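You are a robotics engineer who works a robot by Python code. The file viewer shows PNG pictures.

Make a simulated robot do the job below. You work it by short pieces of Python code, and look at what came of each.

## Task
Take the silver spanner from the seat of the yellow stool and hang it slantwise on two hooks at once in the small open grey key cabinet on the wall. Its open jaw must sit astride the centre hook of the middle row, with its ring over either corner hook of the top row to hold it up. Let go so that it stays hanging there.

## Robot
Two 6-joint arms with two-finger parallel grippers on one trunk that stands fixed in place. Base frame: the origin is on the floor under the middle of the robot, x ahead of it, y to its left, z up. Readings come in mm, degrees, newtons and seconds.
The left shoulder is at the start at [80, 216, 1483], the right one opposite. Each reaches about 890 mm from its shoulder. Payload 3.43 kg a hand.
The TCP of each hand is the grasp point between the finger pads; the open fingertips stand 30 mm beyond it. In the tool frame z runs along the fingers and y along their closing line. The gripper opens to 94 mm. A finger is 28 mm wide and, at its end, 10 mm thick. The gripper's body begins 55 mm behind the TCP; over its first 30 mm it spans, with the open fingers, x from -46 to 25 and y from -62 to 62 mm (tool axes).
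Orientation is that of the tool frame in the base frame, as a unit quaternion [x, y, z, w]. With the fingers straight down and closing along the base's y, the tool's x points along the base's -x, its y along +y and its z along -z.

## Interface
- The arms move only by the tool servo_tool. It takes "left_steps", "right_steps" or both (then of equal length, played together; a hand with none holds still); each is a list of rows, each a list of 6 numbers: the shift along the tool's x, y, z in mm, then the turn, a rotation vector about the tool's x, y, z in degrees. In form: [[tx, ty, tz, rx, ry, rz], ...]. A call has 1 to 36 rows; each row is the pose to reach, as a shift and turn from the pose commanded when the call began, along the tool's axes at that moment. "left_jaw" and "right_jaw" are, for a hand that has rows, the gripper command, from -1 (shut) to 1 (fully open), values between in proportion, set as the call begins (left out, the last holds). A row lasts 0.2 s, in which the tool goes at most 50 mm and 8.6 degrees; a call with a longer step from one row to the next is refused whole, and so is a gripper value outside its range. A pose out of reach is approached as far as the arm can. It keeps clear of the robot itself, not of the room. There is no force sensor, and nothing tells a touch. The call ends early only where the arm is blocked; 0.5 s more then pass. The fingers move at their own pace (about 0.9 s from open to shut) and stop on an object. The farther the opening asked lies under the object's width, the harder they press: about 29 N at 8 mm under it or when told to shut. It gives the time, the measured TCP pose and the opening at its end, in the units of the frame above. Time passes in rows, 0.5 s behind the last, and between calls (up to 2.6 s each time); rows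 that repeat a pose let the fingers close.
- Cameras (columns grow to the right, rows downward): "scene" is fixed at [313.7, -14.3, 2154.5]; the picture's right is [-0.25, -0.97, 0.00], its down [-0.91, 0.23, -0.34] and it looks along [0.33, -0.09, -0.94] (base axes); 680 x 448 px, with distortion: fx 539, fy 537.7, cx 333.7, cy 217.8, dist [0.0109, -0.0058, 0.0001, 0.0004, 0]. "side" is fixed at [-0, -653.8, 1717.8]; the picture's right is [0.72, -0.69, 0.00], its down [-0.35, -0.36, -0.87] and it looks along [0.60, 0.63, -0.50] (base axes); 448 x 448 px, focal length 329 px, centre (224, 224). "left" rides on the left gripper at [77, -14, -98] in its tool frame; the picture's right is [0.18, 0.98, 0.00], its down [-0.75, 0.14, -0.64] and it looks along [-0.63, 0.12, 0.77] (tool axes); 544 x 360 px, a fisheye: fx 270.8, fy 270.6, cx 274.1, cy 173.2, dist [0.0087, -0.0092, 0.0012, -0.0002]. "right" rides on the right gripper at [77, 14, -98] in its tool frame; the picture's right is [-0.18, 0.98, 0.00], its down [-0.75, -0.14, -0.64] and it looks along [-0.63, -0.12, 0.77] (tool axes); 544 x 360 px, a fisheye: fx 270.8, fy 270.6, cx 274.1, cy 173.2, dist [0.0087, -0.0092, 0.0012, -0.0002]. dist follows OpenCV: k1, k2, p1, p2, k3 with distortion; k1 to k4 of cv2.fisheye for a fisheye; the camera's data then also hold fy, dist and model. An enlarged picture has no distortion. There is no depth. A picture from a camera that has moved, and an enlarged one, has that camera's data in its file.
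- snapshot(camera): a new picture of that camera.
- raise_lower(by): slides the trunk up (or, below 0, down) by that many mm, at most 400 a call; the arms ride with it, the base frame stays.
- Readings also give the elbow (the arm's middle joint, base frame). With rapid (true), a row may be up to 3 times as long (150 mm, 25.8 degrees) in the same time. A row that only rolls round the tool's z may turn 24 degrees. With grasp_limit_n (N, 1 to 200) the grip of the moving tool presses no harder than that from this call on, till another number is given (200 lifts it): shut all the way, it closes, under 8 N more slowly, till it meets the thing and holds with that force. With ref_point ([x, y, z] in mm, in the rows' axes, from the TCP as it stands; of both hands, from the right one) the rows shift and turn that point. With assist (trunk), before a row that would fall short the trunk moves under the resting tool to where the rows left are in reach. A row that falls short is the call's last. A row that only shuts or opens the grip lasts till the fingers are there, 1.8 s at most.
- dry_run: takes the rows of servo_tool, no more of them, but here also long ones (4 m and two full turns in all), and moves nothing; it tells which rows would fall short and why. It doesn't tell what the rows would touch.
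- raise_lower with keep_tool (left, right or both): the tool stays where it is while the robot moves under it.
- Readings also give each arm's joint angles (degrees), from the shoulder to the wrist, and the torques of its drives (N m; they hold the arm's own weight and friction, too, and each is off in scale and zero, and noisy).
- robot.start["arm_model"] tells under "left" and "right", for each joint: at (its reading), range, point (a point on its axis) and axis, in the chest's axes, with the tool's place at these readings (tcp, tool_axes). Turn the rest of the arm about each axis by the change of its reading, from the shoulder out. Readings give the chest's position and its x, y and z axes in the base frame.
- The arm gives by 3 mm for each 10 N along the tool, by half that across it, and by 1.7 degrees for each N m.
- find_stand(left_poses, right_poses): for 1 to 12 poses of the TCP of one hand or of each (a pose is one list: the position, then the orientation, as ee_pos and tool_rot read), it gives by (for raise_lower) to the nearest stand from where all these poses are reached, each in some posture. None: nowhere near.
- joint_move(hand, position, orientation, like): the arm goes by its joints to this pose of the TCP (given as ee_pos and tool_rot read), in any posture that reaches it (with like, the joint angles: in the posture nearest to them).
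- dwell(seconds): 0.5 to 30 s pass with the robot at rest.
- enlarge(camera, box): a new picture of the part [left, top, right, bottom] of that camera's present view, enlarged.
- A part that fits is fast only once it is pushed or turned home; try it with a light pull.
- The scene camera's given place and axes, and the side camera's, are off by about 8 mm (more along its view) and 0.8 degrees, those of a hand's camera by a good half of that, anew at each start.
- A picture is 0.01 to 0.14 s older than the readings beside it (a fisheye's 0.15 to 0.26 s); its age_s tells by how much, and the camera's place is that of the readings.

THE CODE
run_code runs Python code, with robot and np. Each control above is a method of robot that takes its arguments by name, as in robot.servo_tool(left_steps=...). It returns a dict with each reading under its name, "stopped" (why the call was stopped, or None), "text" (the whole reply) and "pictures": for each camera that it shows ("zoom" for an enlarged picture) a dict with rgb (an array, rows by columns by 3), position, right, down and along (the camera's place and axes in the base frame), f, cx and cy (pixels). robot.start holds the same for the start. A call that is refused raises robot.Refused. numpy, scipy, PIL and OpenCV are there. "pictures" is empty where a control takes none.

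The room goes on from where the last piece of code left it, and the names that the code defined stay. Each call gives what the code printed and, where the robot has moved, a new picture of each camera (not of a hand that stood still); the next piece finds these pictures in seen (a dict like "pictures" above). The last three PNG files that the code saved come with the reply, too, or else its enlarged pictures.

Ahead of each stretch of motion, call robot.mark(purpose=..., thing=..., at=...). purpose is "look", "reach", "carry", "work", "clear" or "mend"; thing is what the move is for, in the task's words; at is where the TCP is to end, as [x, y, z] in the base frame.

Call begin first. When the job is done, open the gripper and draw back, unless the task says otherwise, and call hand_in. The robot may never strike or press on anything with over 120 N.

Request:
begin()

```text
The code runs in /workdir/runs/start0.
t: 0.0
left_ee_pos: [567.3, 215.9, 1021.5]
left_tool_rot: [-0.001, 1.0, 0.0, 0.001]
left_gripper_width: 93.9
left_joint angles: [0.0, 22.7, 0.0, 85.5, 0.0, -108.2, 0.0]
left_joint torques: [0.28, 10.61, 0.14, 6.1, 0.1, -0.14, -0.08]
left_elbow: [254.8, 215.5, 1162.2]
right_ee_pos: [682.4, -215.8, 1161.7]
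right_tool_rot: [-0.001, 1.0, 0.0, 0.0]
right_gripper_width: 94.1
right_joint angles: [0.0, 48.8, 0.0, 65.3, 0.0, -114.1, 0.0]
right_joint torques: [2.04, 22.08, -0.96, 6.81, -0.12, -0.36, -0.08]
right_elbow: [376.9, -218.4, 1272.5]
trunk travel left (down, up): [-814.0, 26.0]
chest position: [0.8, -0.7, 1482.7]
chest axes: [[1.0, 0.0, -0.0003], [0.0, 1.0, 0.0], [0.0003, 0.0, 1.0]]
at 0 s; pictures: scene, right, left, side
```

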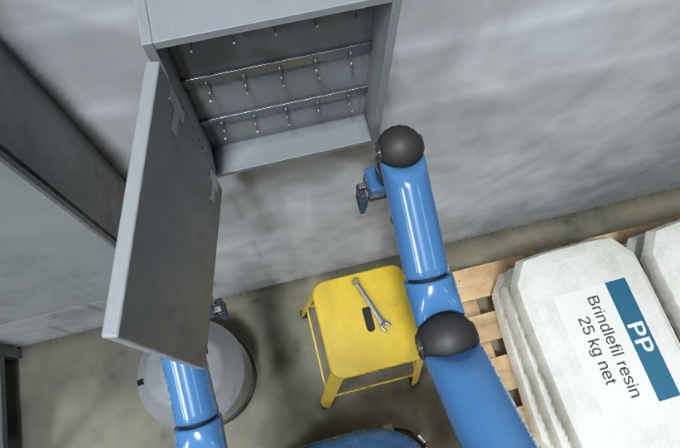

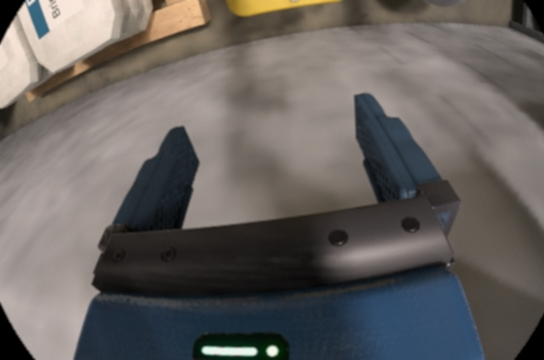

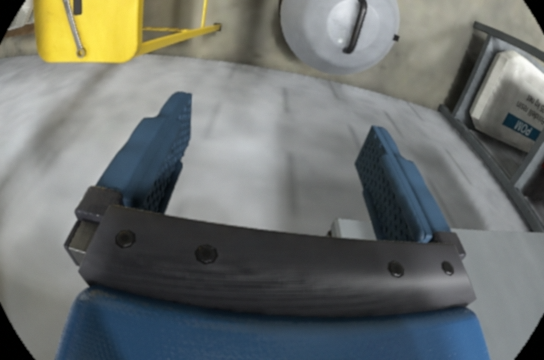

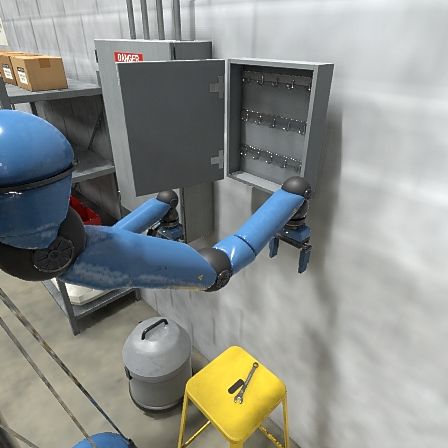

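```python
import json
print(robot.start.keys())
print(robot.start['arm_model'])
for k,v in robot.start['pictures'].items():
    print(k,{a:b for a,b in v.items() if a!='rgb'})
z1=robot.enlarge(camera='scene',box=[320,260,420,350])
z2=robot.enlarge(camera='side',box=[215,345,280,415])
z3=robot.enlarge(camera='side',box=[215,50,345,200])
print({a:b for a,b in z1['pictures']['zoom'].items() if a!='rgb'}, z1['pictures']['zoom']['rgb'].shape)
```

```text
dict_keys(['stopped', 'text', 't', 'left_ee_pos', 'left_tool_rot', 'left_gripper_width', 'left_joint angles', 'left_joint torques', 'left_elbow', 'right_ee_pos', 'right_tool_rot', 'right_gripper_width', 'right_joint angles', 'right_joint torques', 'right_elbow', 'trunk travel left (down, up)', 'chest position', 'chest axes', 'pictures', 'arm_model'])
{'left': {'at': [0.0, 22.7, 0.0, 85.45, 0.0, -108.16, 0.0], 'range': [[-107.0, 107.0], [-66.0, 124.0], [0.0, 0.0], [2.0, 147.0], [-164.0, 164.0], [-115.0, 115.0], [-172.0, 172.0]], 'point': [[79.5, 215.6, 102.1], [79.5, 215.6, 0.2], [121.5, 215.6, -100.1], [253.7, 215.6, -319.8], [361.7, 215.6, -323.3], [566.9, 215.6, -255.9], [566.9, 215.6, -325.9]], 'axis': [[-0.0003, 0.0, 1.0], [0.0, -1.0, 0.0], [0.0, 0.0, 0.0], [0.0, -1.0, 0.0], [-0.9501, 0.0, -0.3119], [0.0, -1.0, 0.0], [-0.0003, 0.0, 1.0]], 'slides': [False, False, False, False, False, False, False], 'tcp': [567.0, 215.6, -460.9], 'tool_axes': [[-1.0, 0.0, -0.0003], [0.0, 1.0, 0.0], [0.0003, 0.0, -1.0]]}, 'right': {'at': [0.0, 48.82, 0.0, 65.26, -0.01, -114.08, -0.01], 'range': [[-107.0, 107.0], [-66.0, 124.0], [0.0, 0.0], [2.0, 147.0], [-164.0, 164.0], [-115.0, 115.0], [-172.0, 172.0]], 'point': [[79.5, -215.6, 102.1], [79.5, -215.6, 0.2], [161.4, -215.6, -71.3], [376.8, -215.6, -210.5], [484.6, -215.6, -202.8], [681.8, -215.6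, -114.6], [681.8, -215.6, -184.6]], 'axis': [[0.0003, 0.0, -1.0], [0.0, -1.0, 0.0], [0.0, 0.0, 0.0], [0.0, -1.0, 0.0], [0.9129, 0.0, 0.4083], [-0.0001, -1.0, 0.0001], [0.0003, -0.0001, -1.0]], 'slides': [False, False, False, False, False, False, False], 'tcp': [681.8, -215.7, -319.6], 'tool_axes': [[-1.0, 0.0, -0.0003], [0.0, 1.0, -0.0001], [0.0003, -0.0001, -1.0]]}}
scene {'position': array([ 313.7,  -14.3, 2154.5]), 'right': array([-0.2493, -0.9684,  0.    ]), 'down': array([-0.9093,  0.2341, -0.3442]), 'along': array([ 0.3333, -0.0858, -0.9389]), 'f': 539.0, 'cx': 333.7, 'cy': 217.8, 'fy': 537.7, 'dist': array([ 0.0109, -0.0058,  0.0001,  0.0004,  0.    ]), 'model': 'radial', 'age_s': 0.02}
right {'position': array([ 605.8, -202.2, 1260.1]), 'right': array([0.1832, 0.9831, 0.    ]), 'down': array([ 0.7532, -0.1403,  0.6427]), 'along': array([ 0.6318, -0.1177, -0.7662]), 'f': 270.8, 'cx': 274.1, 'cy': 173.2, 'fy': 270.6, 'dist': array([ 0.0087, -0.0092,  0.0012, -0.0002]), 'model': 'fisheye', 'age_s': 0.209}
left {'position': array([ 491.8,  200.5, 1118. ]), 'right': array([-1.838e-01,  9.830e-01,  7.000e-04]), 'down': array([0.754 , 0.1405, 0.6417]), 'along': array([ 0.6306,  0.1184, -0.767 ]), 'f': 270.8, 'cx': 274.1, 'cy': 173.2, 'fy': 270.6, 'dist': array([ 0.0087, -0.0092,  0.0012, -0.0002]), 'model': 'fisheye', 'age_s': 0.239}
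side {'position': array([  -0. , -653.8, 1717.8]), 'right': array([ 0.723 , -0.6908,  0.    ]), 'down': array([-0.3454, -0.3614, -0.8661]), 'along': array([ 0.5983,  0.6262, -0.4999]), 'f': 329.2, 'cx': 224.0, 'cy': 224.0, 'age_s': 0.016}
{'position': array([ 313.7,  -14.3, 2154.5]), 'right': array([-0.2493, -0.9684,  0.    ]), 'down': array([-0.9093,  0.2341, -0.3442]), 'along': array([ 0.3333, -0.0858, -0.9389]), 'f': 2686.2, 'cx': 159.3, 'cy': -210.8, 'age_s': 0.02} (449, 680, 3)
at 0 s; pictures: 002_zoom.png, 003_zoom.png, 004_zoom.png
```

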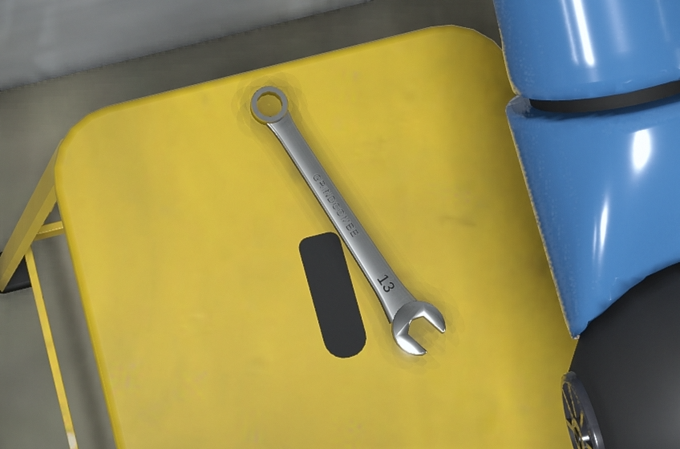

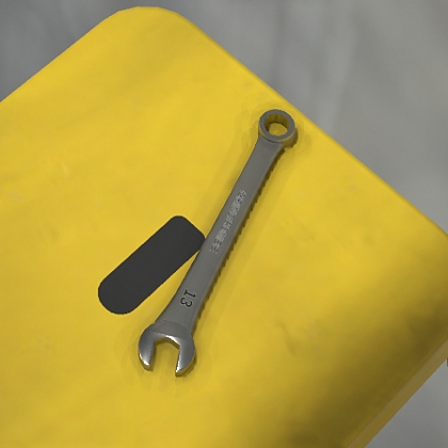

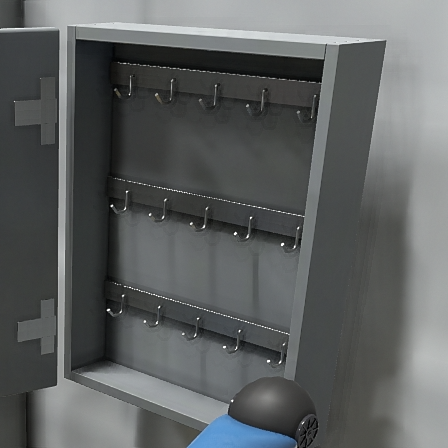

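```python
from PIL import Image
Z={}
def zoom(name,cam,box,scale=1):
    r=robot.enlarge(camera=cam,box=box)['pictures']['zoom']
    Z[name]=r
    im=Image.fromarray(r['rgb'])
    if scale!=1: im=im.resize((int(im.width*scale),int(im.height*scale)),Image.LANCZOS)
    im.save(name+'.png')
    return r
Z['sp_scene']=z1['pictures']['zoom'];Z['sp_side']=z2['pictures']['zoom'];Z['cab_side']=z3['pictures']['zoom']
zoom('h_scene','scene',[165,0,395,150],2)
zoom('h_side','side',[236,64,316,144],2)
zoom('cab_scene','scene',[120,0,420,200],2)
```

```text
at 0 s; pictures: h_scene.png, h_side.png, cab_scene.png
```

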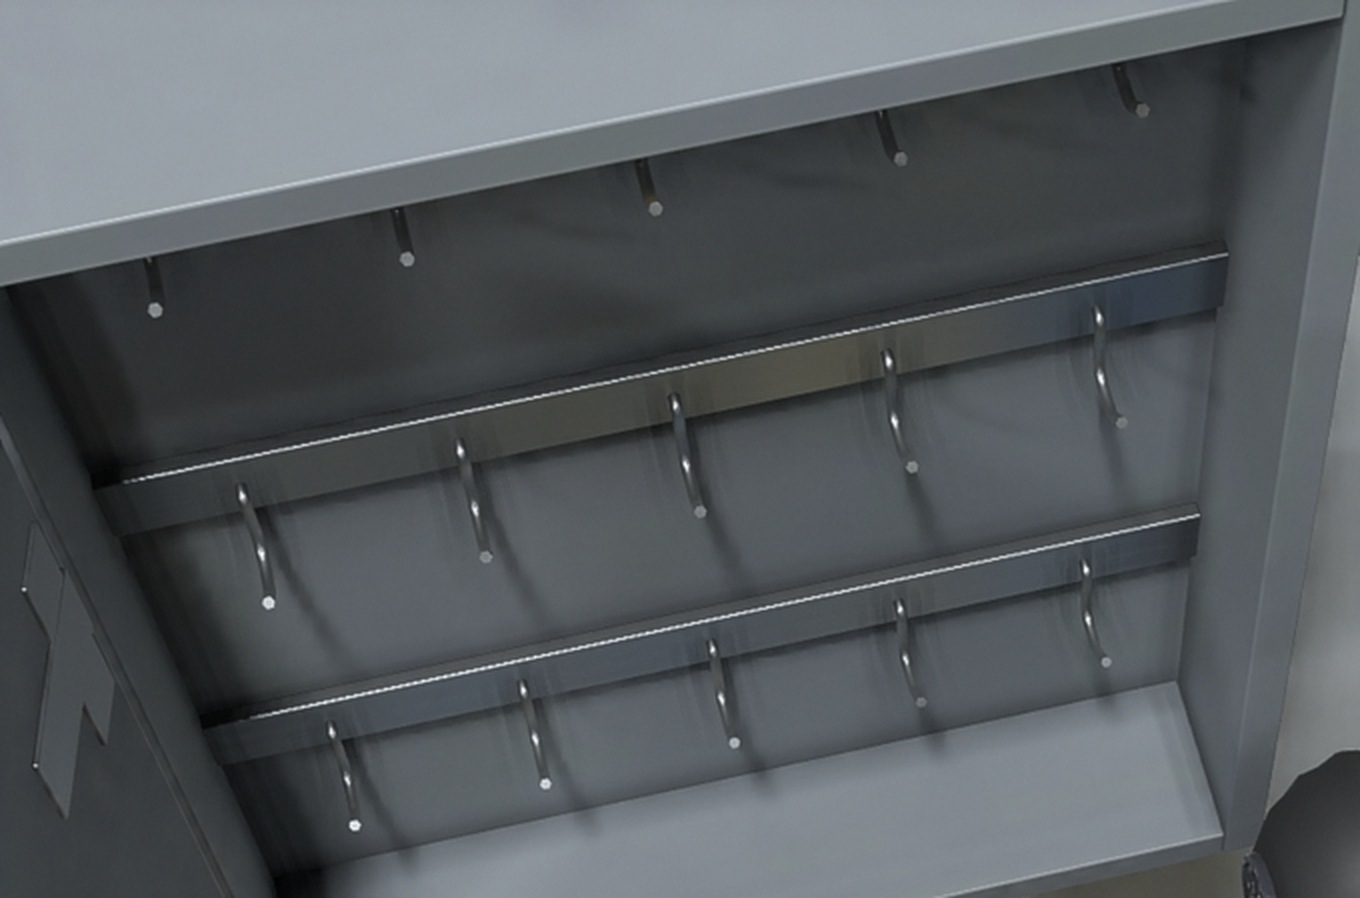

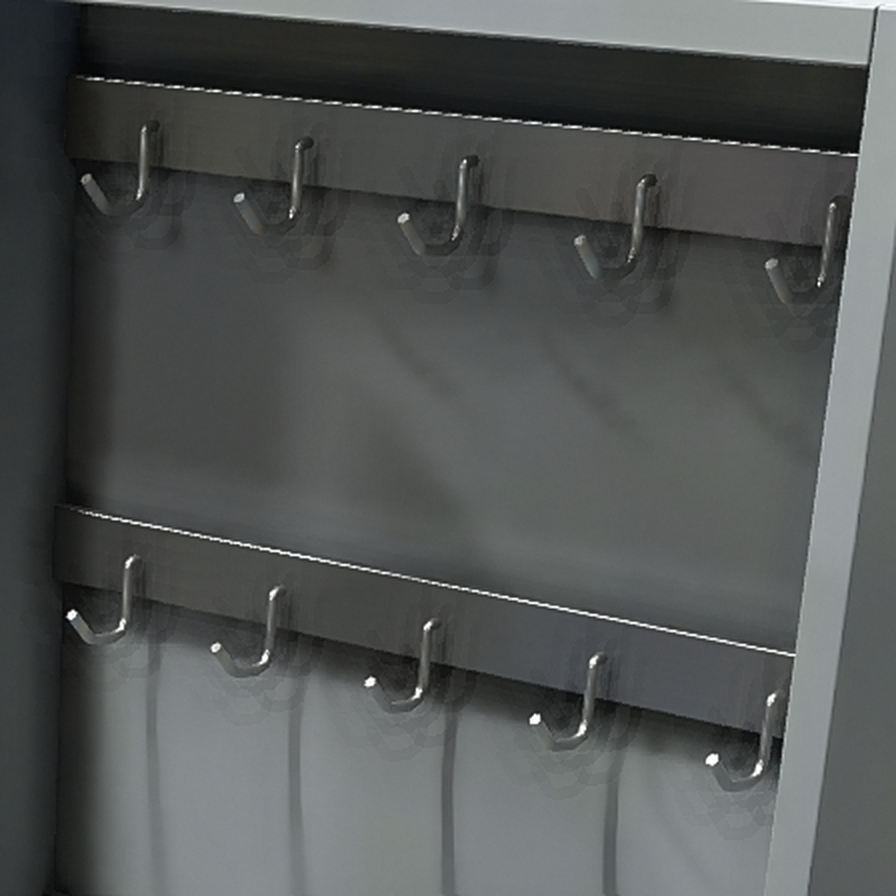

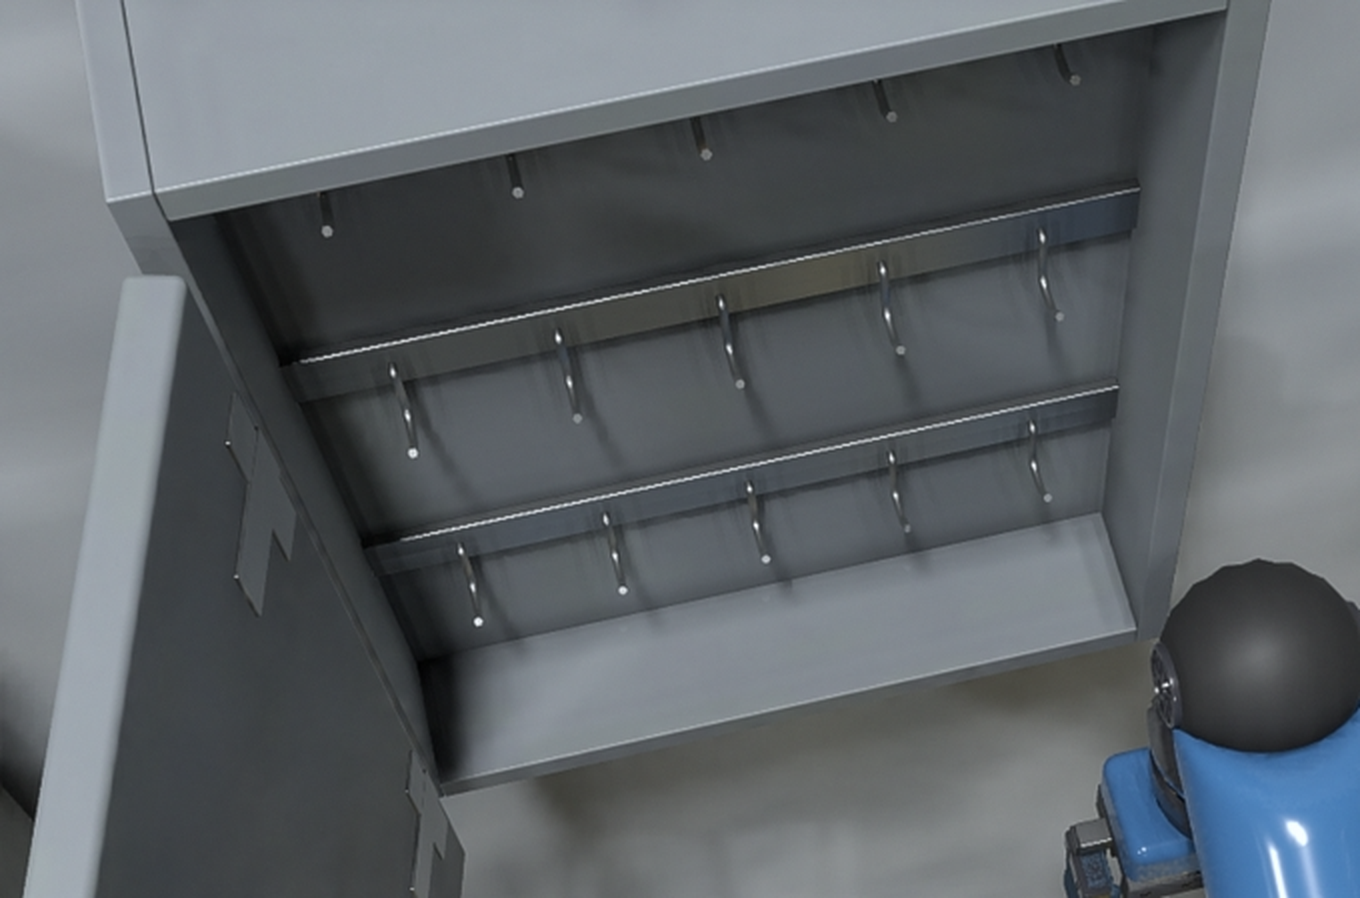

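```python
import cv2
from scipy.spatial.transform import Rotation as R
np.set_printoptions(precision=2,suppress=True,linewidth=150)
def ray(p,u,v,s=1):
    u=(u+0.5)/s-0.5; v=(v+0.5)/s-0.5
    if p.get('model')=='fisheye':
        K=np.array([[p['f'],0,p['cx']],[0,p['fy'],p['cy']],[0,0,1.]])
        x,y=cv2.fisheye.undistortPoints(np.array([[[u,v]]],float),K,np.array(p['dist'],float))[0,0]
    elif p.get('model')=='radial':
        K=np.array([[p['f'],0,p['cx']],[0,p['fy'],p['cy']],[0,0,1.]])
        x,y=cv2.undistortPoints(np.array([[[u,v]]],float),K,np.array(p['dist'],float))[0,0]
    else:
        x=(u-p['cx'])/p['f']; y=(v-p['cy'])/p['f']
    d=x*np.array(p['right'])+y*np.array(p['down'])+np.array(p['along'])
    return np.array(p['position'],float),d/np.linalg.norm(d)
def tri(*rs):
    A=np.zeros((3,3));b=np.zeros(3)
    for o,d in rs:
        M=np.eye(3)-np.outer(d,d);A+=M;b+=M@o
    X=np.linalg.solve(A,b)
    return X,[float(np.linalg.norm(np.cross(X-o,d))) for o,d in rs]
def proj(p,X,s=1):
    X=np.atleast_2d(X)-np.array(p['position'])
    c=np.stack([X@p['right'],X@p['down'],X@p['along']],1)
    if p.get('model')=='fisheye':
        K=np.array([[p['f'],0,p['cx']],[0,p['fy'],p['cy']],[0,0,1.]])
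        uv=cv2.fisheye.projectPoints(c[None],np.zeros(3),np.zeros(3),K,np.array(p['dist'],float))[0][0]
    else:
        uv=np.stack([p['cx']+p['f']*c[:,0]/c[:,2],p['cy']+p['f']*c[:,1]/c[:,2]],1)
    return (uv+0.5)*s-0.5
ts=[(155,310),(407,259),(656,208),(900,158),(1142,110),(268,603),(486,556),(700,511),(911,466),(1121,422)]
td=[(87,179),(239,199),(404,219),(580,241),(771,264),(71,614),(216,648),(370,682),(535,719),(712,760)]
tips=[]
for a,b in zip(ts,td):
    X,e=tri(ray(Z['h_scene'],*a,2),ray(Z['h_side'],*b,2));tips.append(X);print(X,np.round(e,1))
tips=np.array(tips)
print('roots')
for a,b in zip([(241,486),(460,441),(674,396),(887,351),(1098,308)],[(135,559),(279,590),(433,623),(600,657),(776,694)]):
    print(*tri(ray(Z['h_scene'],*a,2),ray(Z['h_side'],*b,2)))
print('spanner')
for a,b in [((269,104),(276,125)),((420,329),(167,353)),((444,332),(180,375)),((424,353),(148,368)),((319,234),(186,218))]:
    print(*tri(ray(Z['sp_scene'],*a),ray(Z['sp_side'],*b)))
print('cab')
for a,b in [((106,203),(67,27)),((440,795),(70,378)),((1230,10),(326,46))]:
    print(*tri(ray(Z['cab_scene'],*a,2),ray(Z['cab_side'],*b)))
```

```text
[ 759.01   52.57 1604.32] [4.1 4.1]
[ 758.56   -0.09 1604.18] [4.2 4.2]
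[ 758.24  -52.92 1604.3 ] [4.2 4.2]
[ 757.94 -105.32 1604.31] [4.2 4.2]
[ 757.34 -157.94 1604.43] [4.1 4.1]
[ 758.36   53.   1494.58] [4.4 4.4]
[ 758.4     0.12 1494.25] [4.4 4.4]
[ 757.99  -52.46 1494.44] [4.3 4.3]
[ 757.81 -104.89 1494.46] [4.2 4.2]
[ 757.4  -157.53 1494.33] [4.2 4.2]
roots
[ 783.77   52.78 1505.86] [4.748240189013972, 4.74824018901392]
[ 783.15   -0.06 1505.86] [4.83626610235072, 4.8362661023508045]
[ 783.02  -52.38 1505.7 ] [4.83984037374222, 4.8398403737425895]
[ 782.87 -105.14 1505.87] [4.692178909332455, 4.692178909332281]
[ 781.98 -157.66 1506.14] [4.787488831415135, 4.787488831414964]
spanner
[ 640.35 -161.05  656.19] [5.453752589083668, 5.45375258908366]
[ 498.32 -209.93  649.64] [4.695546307246001, 4.695546307245889]
[ 493.97 -222.7   649.81] [4.030765240681777, 4.030765240681655]
[ 485.28 -208.52  649.29] [4.529428950197494, 4.5294289501974925]
[ 559.91 -167.68  658.32] [6.995605260294678, 6.995605260294661]
cab
[ 737.27   97.95 1657.54] [4.2663125543073335, 4.266312554307026]
[ 735.86   88.18 1301.73] [4.668567404500694, 4.6685674045005765]
[ 730.11 -191.22 1655.75] [0.9253520166197996, 0.9253520166199748]
at 0 s; pictures: none, as the robot has not moved
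```

```python
zoom('sp_scene2','scene',[335,268,410,343],2)
zoom('hk_side','side',[250,90,324,164],2)
a=robot.start['pictures']
print('bin',*tri(ray(a['side'],156,323),ray(a['left'],360,20)))
print('door',*tri(ray(a['side'],117,64),ray(a['scene'],118,337)))
def frame(z,x):
    z=np.array(z,float);z/=np.linalg.norm(z);x=np.array(x,float);x-=z*(x@z);x/=np.linalg.norm(x)
    return R.from_matrix(np.stack([x,np.cross(z,x),z],1))
Rg=frame([0,0,-1],[-142,-49,0]); Rh=frame([1,0,0],[0,105.2,-110])
print(robot.find_stand(right_poses=[[558,-189,675,*Rg.as_quat()]])['text'])
print(robot.find_stand(right_poses=[[558,-189,675,*Rg.as_quat()],[742,-96,1535,*Rh.as_quat()]])['text'])
AM=robot.start['arm_model']['right']
def fk(q,chest):
    T=np.eye(4);pts=[]
    for i in range(7):
        ax=np.array(AM['axis'][i],float);p=np.array(AM['point'][i])
        pts.append(T[:3,:3]@p+T[:3,3]+chest)
        if np.linalg.norm(ax)<.5: continue
        Rm=R.from_rotvec(ax/np.linalg.norm(ax)*np.radians(q[i]-AM['at'][i])).as_matrix()
        M=np.eye(4);M[:3,:3]=Rm;M[:3,3]=p-Rm@p;T=T@M
    return T[:3,:3]@np.array(AM['tcp'])+T[:3,3]+chest, R.from_matrix(T[:3,:3]@np.array(AM['tool_axes']).T),np.array(pts)
from scipy.optimize import least_squares
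def ik(P,Rr,chest,q0):
    def f(x):
        q=np.insert(x,2,0);p,r,_=fk(q,chest)
        return np.r_[p-P,200*(r*Rr.inv()).as_rotvec()]
    s=least_squares(f,np.delete(q0,2));return np.insert(s.x,2,0),np.linalg.norm(s.fun)
for dz in (-150,-200,-250):
    ch=np.array([0.8,-0.7,1482.7+dz])
    for P,Rr in (([558,-189,675],Rg),([742,-96,1535],Rh),([680,-96,1545],Rh)):
        q,e=ik(np.array(P),Rr,ch,np.array(AM['at']));print(dz,q,round(e,1),fk(q,ch)[2][3])
```

```text
bin [532.32 386.72 528.07] [10.476557556174736, 10.476557556174697]
door [ 424.94  160.66 1655.18] [3.0510181818768483, 3.051018181876931]
by: -300.0
by: -300.0
-150 [ -3.28  26.12   0.    43.78  -0.   -69.92 -15.76] 0.0 [ 272.93 -205.26 1023.79]
-150 [-14.76  69.19   0.    95.35 -15.29 -75.08  47.75] 0.0 [ 420.73 -126.63 1238.86]
-150 [-16.95  68.     0.   107.33 -17.01 -85.55  45.08] 0.0 [ 415.12 -114.26 1231.58]
-200 [ -3.28  21.77   0.    60.35  -0.   -82.14 -15.76] 0.0 [ 249.   -206.63  960.06]
-200 [-14.76  76.64   0.    89.67 -15.17 -76.78  47.27] 0.0 [ 429.65 -124.28 1235.28]
-200 [-16.95  75.75   0.   101.49 -16.97 -87.38  44.52] 0.0 [ 425.12 -111.21 1229.67]
-250 [ -3.28  20.16   0.    71.91  -0.   -92.08 -15.76] 0.0 [ 239.84 -207.16  905.42]
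-250 [-14.76  84.34   0.    82.56 -15.14 -77.36  47.11] 0.0 [ 432.67 -123.48 1234.15]
-250 [-16.95  83.54   0.    94.4  -16.96 -88.05  44.31] 0.0 [ 428.84 -110.07 1229.05]
at 0 s; pictures: scene, side, sp_scene2.png, hk_side.png
```

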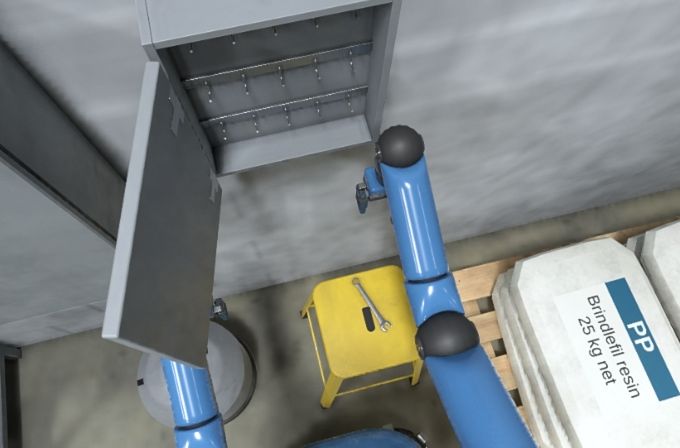

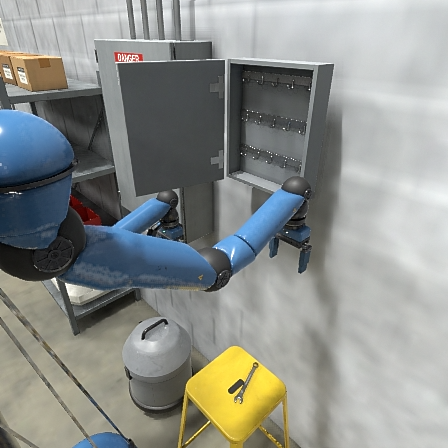

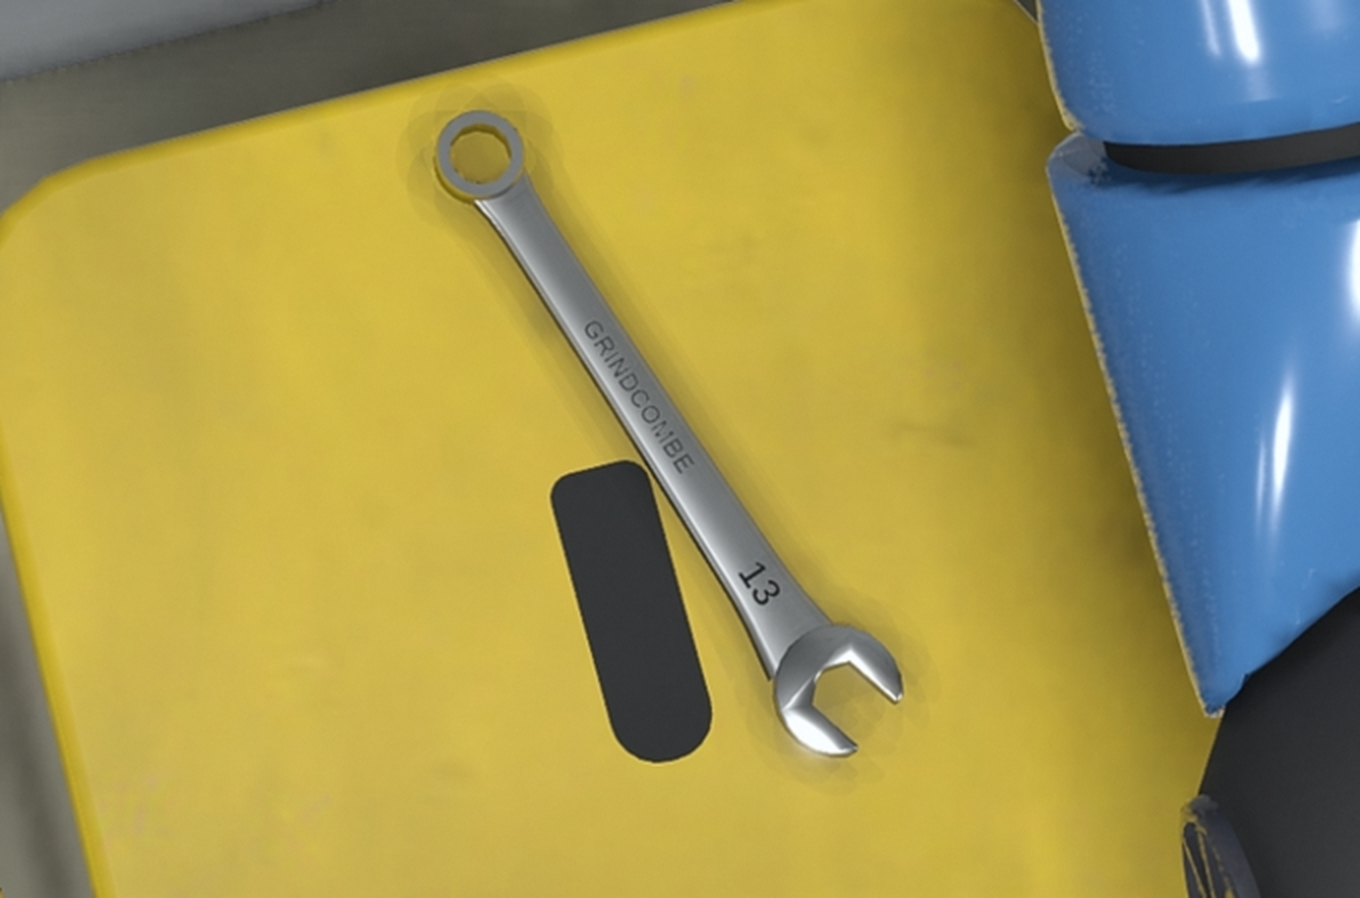

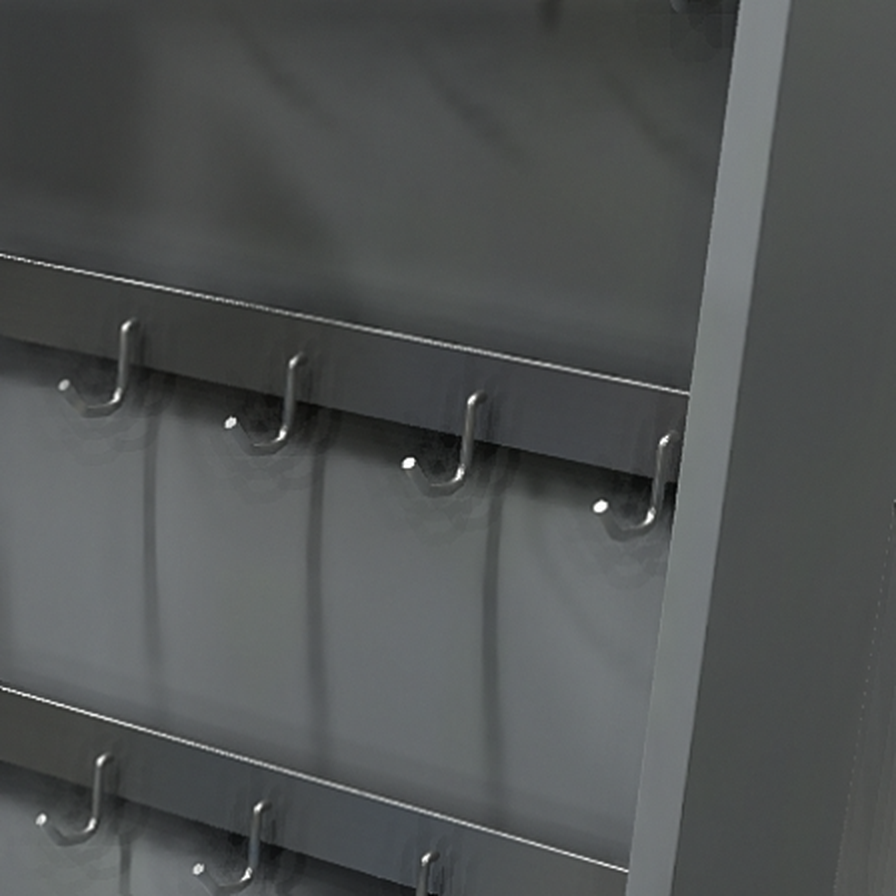

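```python
def onplane(r,n,c):
    o,d=r;n=np.array(n,float);return o+d*(c-o@n)/(d@n)
from PIL import ImageDraw
def rectify(p,O,ex,ey,xr,yr,ppm,grid=5,name=None,gain=1.0):
    xs=np.arange(xr[0],xr[1],1/ppm);ys=np.arange(yr[1],yr[0],-1/ppm)
    X,Y=np.meshgrid(xs,ys)
    P=np.array(O)+X.reshape(-1,1)*np.array(ex)+Y.reshape(-1,1)*np.array(ey)
    uv=proj(p,P).reshape(*X.shape,2).astype(np.float32)
    im=cv2.remap(p['rgb'],uv[...,0],uv[...,1],cv2.INTER_CUBIC)
    im=Image.fromarray(np.clip(im*gain,0,255).astype(np.uint8));d=ImageDraw.Draw(im,'RGBA')
    if grid:
        for x in np.arange(np.ceil(xr[0]/grid)*grid,xr[1],grid):
            u=(x-xr[0])*ppm;d.line([(u,0),(u,im.height)],fill=(255,0,0,60));d.text((u+1,0),'%g'%x,fill=(0,255,255))
        for y in np.arange(np.ceil(yr[0]/grid)*grid,yr[1],grid):
            v=(yr[1]-y)*ppm;d.line([(0,v),(im.width,v)],fill=(255,0,0,60));d.text((0,v),'%g'%y,fill=(0,255,255))
    if name: im.save(name+'.png')
    return im
def hcat(ims,name):
    W=Image.new('RGB',(sum(i.width for i in ims),max(i.height for i in ims)));x=0
    for i in ims: W.paste(i,(x,0));x+=i.width
    W.save(name+'.png')
def vcat(ims,name):
    W=Image.new('RGB',(max(i.width for i in ims),sum(i.height for i in ims)));x=0
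    for i in ims: W.paste(i,(0,x));x+=i.height
    W.save(name+'.png')
ims=[]
for k in (3,8,7):
    O=onplane(ray(Z['h_side'],*td[k],2),[0,1,0],tips[k][1])
    ims.append(rectify(Z['h_side'],O,[1,0,0],[0,0,1],(-6,32),(-18,18),12,gain=1.8))
hcat(ims,'prof')
A=onplane(ray(Z['sp_scene2'],481,154,2),[0,0,1],656);B=onplane(ray(Z['sp_scene2'],800,648,2),[0,0,1],653)
ax=(B-A)*[1,1,0];ax/=np.linalg.norm(ax);print(A,B,ax)
rectify(Z['sp_scene2'],A,ax,np.cross([0,0,1],ax),(-15,175),(-22,22),7.5,name='sp_rect')
```

```text
[ 645.   -164.49  656.  ] [ 514.44 -205.63  653.  ] [-0.95 -0.3  -0.  ]
at 0 s; pictures: prof.png, sp_rect.png
```

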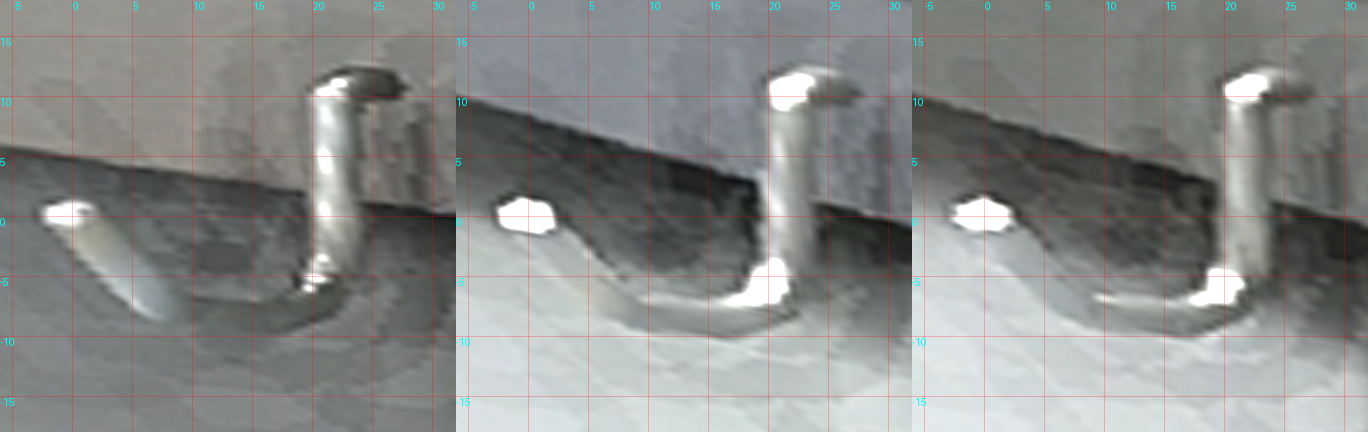

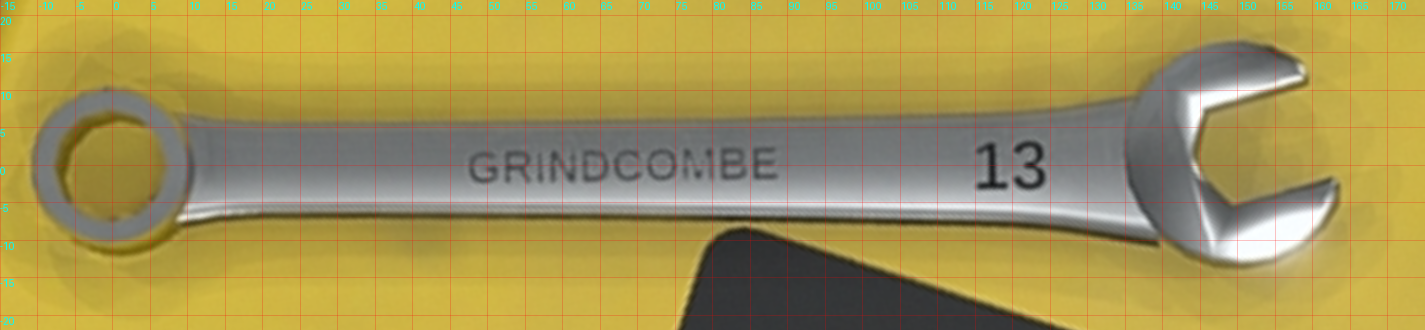

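```python
zoom('f0_hand','right',[140,70,440,250],2.5)
zoom('f0_side','side',[255,205,330,280],2)
zoom('f0_scene','scene',[340,155,415,230],2)
print({a:b for a,b in Z['f0_hand'].items() if a!='rgb'},Z['f0_hand']['rgb'].shape)
```

```text
{'position': array([ 605.8, -202.2, 1260.1]), 'right': array([0.18, 0.98, 0.  ]), 'down': array([ 0.75, -0.14,  0.64]), 'along': array([ 0.63, -0.12, -0.77]), 'f': 413.7, 'cx': 235.7, 'cy': 298.2, 'age_s': 0.209} (544, 544, 3)
at 0 s; pictures: f0_hand.png, f0_side.png, f0_scene.png
```

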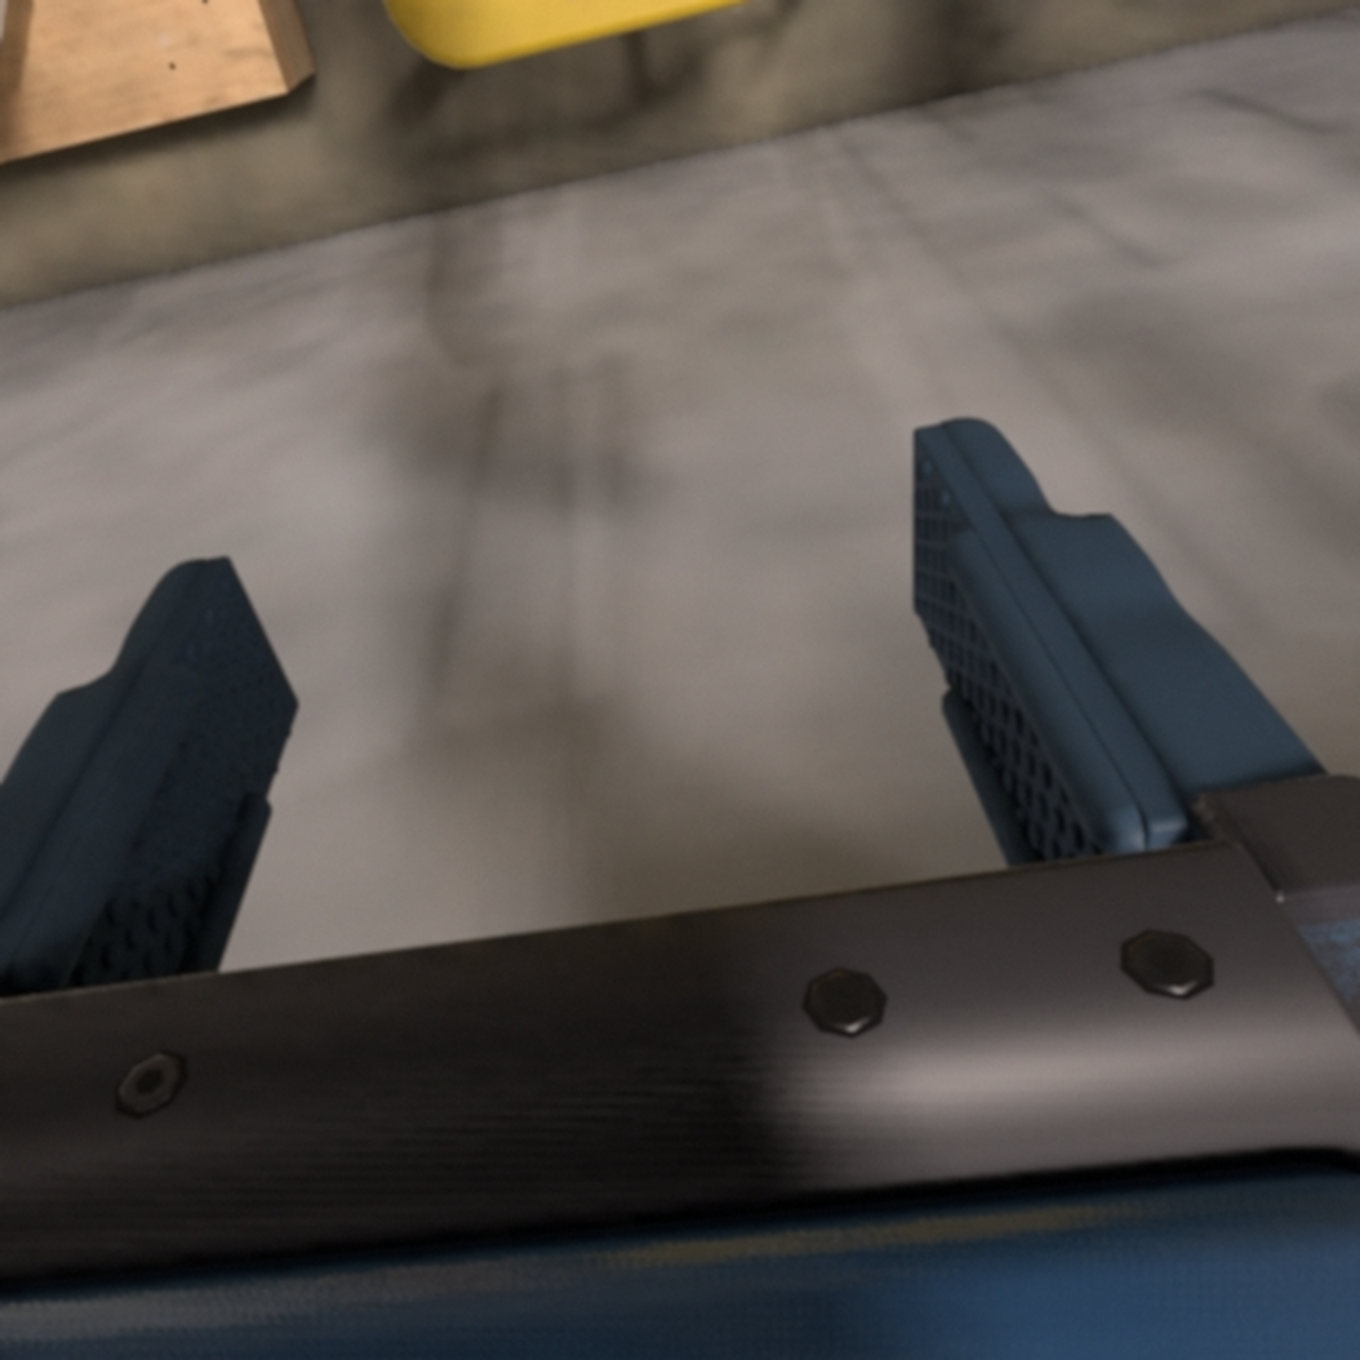

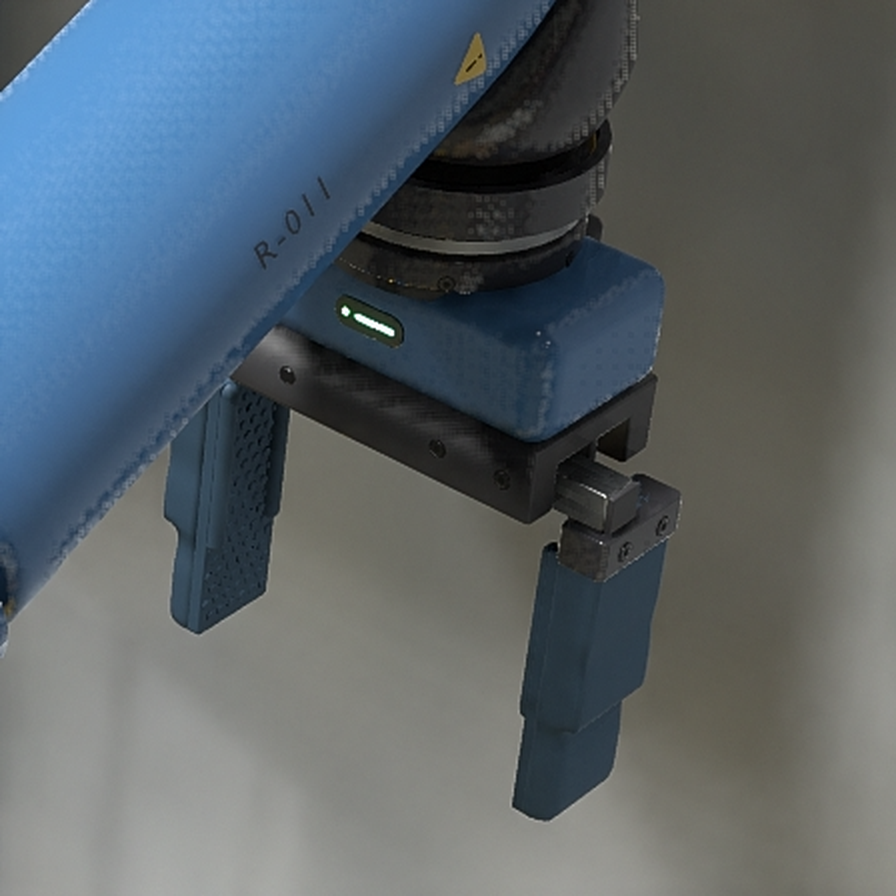

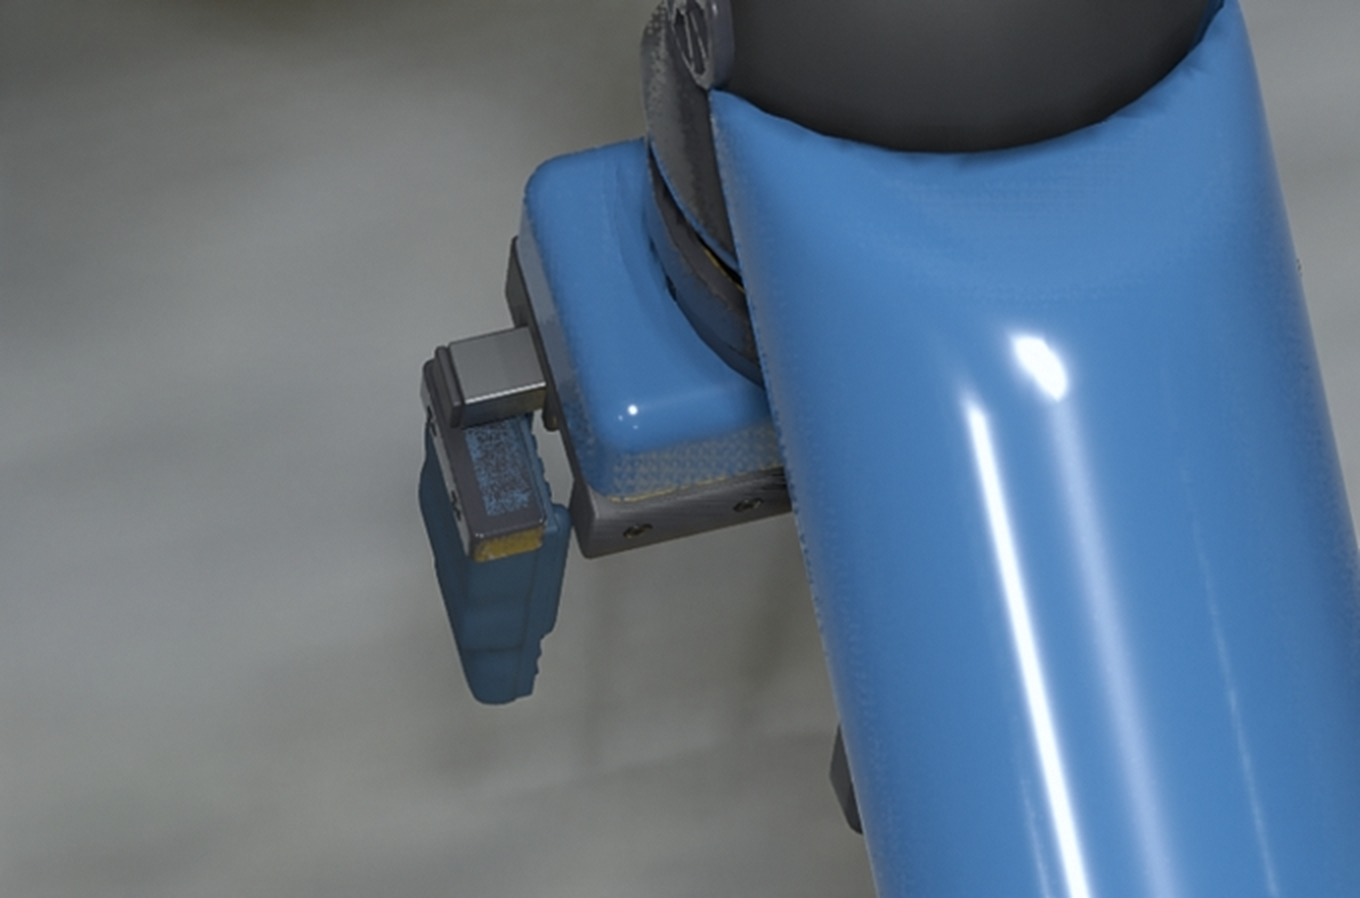

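```python
from scipy.spatial.transform import Slerp
ST={'0':robot.start}
last=robot.start
def pose(r=None):
    r=r or last
    return np.array(r['right_ee_pos'],float),R.from_quat(r['right_tool_rot'])
cmd=[*pose()]
def rows_for(ps,Rs,base=None):
    P0,R0=base or cmd
    return [[*map(float,R0.inv().apply(p-P0)),*map(float,np.degrees((R0.inv()*r).as_rotvec()))] for p,r in zip(ps,Rs)]
def ease(n):
    t=np.arange(1,n+1)/n;return t*t*(3-2*t)
def line(P,Rr,n):
    s=ease(n);sl=Slerp([0,1],R.concatenate([cmd[1],Rr]))
    return [cmd[0]+(np.array(P)-cmd[0])*k for k in s],[sl(min(k,1)) for k in s]
def go(ps,Rs,**kw):
    global last
    r=robot.servo_tool(right_steps=rows_for(ps,Rs),**kw);last=r
    cmd[0]=np.array(ps[-1],float);cmd[1]=Rs[-1]
    print('stopped',r['stopped']);p,q=pose()
    print('pos',p,'err',p-cmd[0],'rot err',np.degrees((q*cmd[1].inv()).as_rotvec()),'w',r['right_gripper_width'],'q',r['right_joint angles'],'chest',r.get('chest position'))
    return r
G=np.array([560.,-189.,770.]);Rg=frame([0,0,-1],[-0.95,-0.31,0])
robot.mark(purpose='reach',thing='silver spanner',at=[560,-189,680])
r=robot.raise_lower(by=-200);print(r['text']);last=r
cmd=[*pose()]
ps,Rs=line(G,Rg,8)
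print(robot.dry_run(right_steps=rows_for(ps,Rs))['text'])
r=go(ps,Rs,right_jaw=-0.15);ST['1']=r
print(r['text'])
```

```text
t: 3.0
left_ee_pos: [567.3, 216.6, 821.4]
left_tool_rot: [-0.001, 1.0, 0.0, 0.001]
left_gripper_width: 93.9
left_joint angles: [0.0, 22.7, 0.0, 85.3, 0.0, -108.0, 0.0]
left_joint torques: [0.17, 9.97, 0.33, 5.37, -0.03, -0.04, 0.01]
left_elbow: [253.4, 216.7, 963.1]
right_ee_pos: [682.6, -216.0, 962.7]
right_tool_rot: [-0.001, 1.0, 0.0, 0.0]
right_gripper_width: 94.1
right_joint angles: [0.0, 48.7, 0.0, 65.3, 0.0, -114.0, 0.0]
right_joint torques: [2.21, 21.53, -0.89, 7.2, -0.1, -0.29, -0.11]
right_elbow: [376.2, -214.1, 1073.7]
trunk travel left (down, up): [-614.0, 226.0]
chest position: [-1.7, 0.1, 1284.0]
chest axes: [[1.0, 0.0, 0.0001], [0.0, 1.0, 0.0], [-0.0001, 0.0, 1.0]]
every row is in reach
stopped None
pos [ 558.6 -188.4  771.3] err [-1.4  0.6  1.3] rot err [-0.11 -0.02 -0.13] w 40.4 q [-3.4, 20.3, 0.0, 79.8, -0.1, -100.1, -14.6] chest [-1.3, 0.1, 1283.9]
t: 5.1
left_ee_pos: [567.5, 216.7, 820.9]
left_tool_rot: [-0.001, 1.0, 0.0, 0.001]
left_gripper_width: 93.9
left_joint angles: [0.0, 22.7, 0.0, 85.2, 0.0, -107.9, 0.0]
left_joint torques: [0.13, 10.53, 0.08, 5.24, 0.09, -0.13, 0.0]
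left_elbow: [253.4, 216.7, 963.1]
right_ee_pos: [558.6, -188.4, 771.3]
right_tool_rot: [-0.156, 0.988, -0.001, 0.0]
right_gripper_width: 40.4
right_joint angles: [-3.4, 20.3, 0.0, 79.8, -0.1, -100.1, -14.6]
right_joint torques: [2.09, 16.13, -1.05, 6.72, -0.07, -0.21, -0.03]
right_elbow: [242.6, -208.6, 956.9]
right joints allow a turn about the tool's z of: [180.0, -150.0]
trunk travel left (down, up): [-614.0, 226.0]
chest position: [-1.3, 0.1, 1283.9]
chest axes: [[1.0, 0.0, -0.0002], [0.0, 1.0, 0.0], [0.0002, 0.0, 1.0]]
at 5 s; pictures: scene, right, left, side
```

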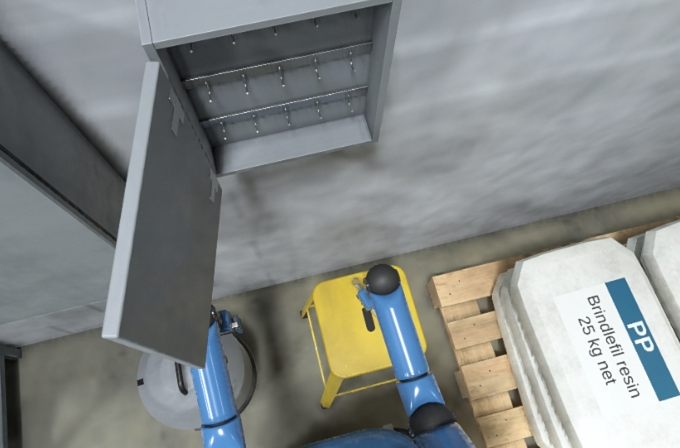

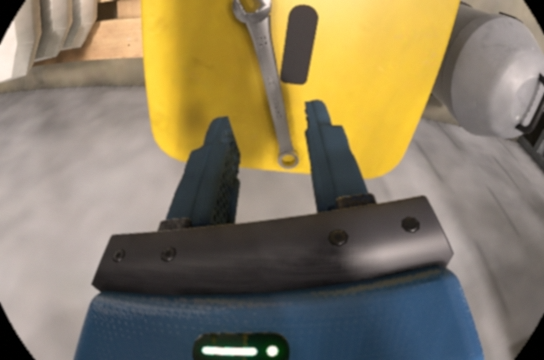

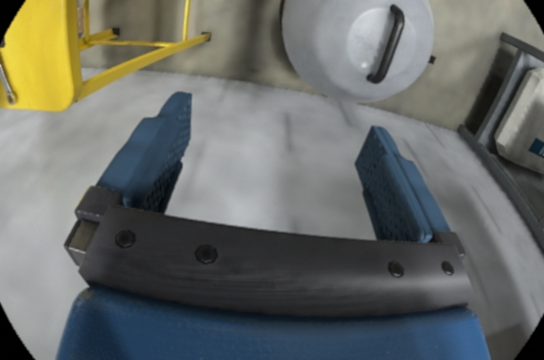

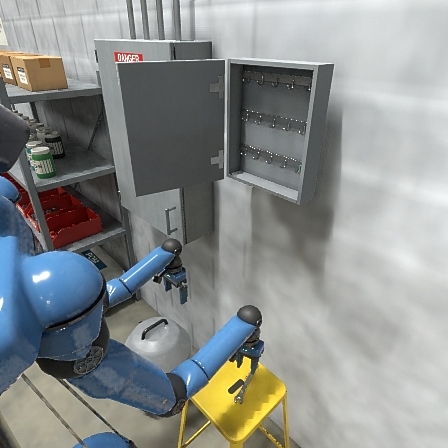

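```python
zoom('f1_hand','right',[205,70,345,210],2)
zoom('f1_hand_top','right',[210,0,340,100],2)
zoom('f1_side','side',[210,337,285,412],2.5)
for n in ('f1_hand','f1_hand_top'): print({a:b for a,b in Z[n].items() if a!='rgb'},Z[n]['rgb'].shape)
```

```text
{'position': array([ 481.2, -198.9,  869.9]), 'right': array([-0.13,  0.99, -0.  ]), 'down': array([0.76, 0.1 , 0.64]), 'along': array([ 0.64,  0.08, -0.77]), 'f': 978.0, 'cx': 268.0, 'cy': 404.0, 'age_s': 0.218} (544, 544, 3)
{'position': array([ 481.2, -198.9,  869.9]), 'right': array([-0.13,  0.99, -0.  ]), 'down': array([0.76, 0.1 , 0.64]), 'along': array([ 0.64,  0.08, -0.77]), 'f': 954.2, 'cx': 267.9, 'cy': 767.2, 'age_s': 0.218} (544, 544, 3)
at 5 s; pictures: f1_hand.png, f1_hand_top.png, f1_side.png
```

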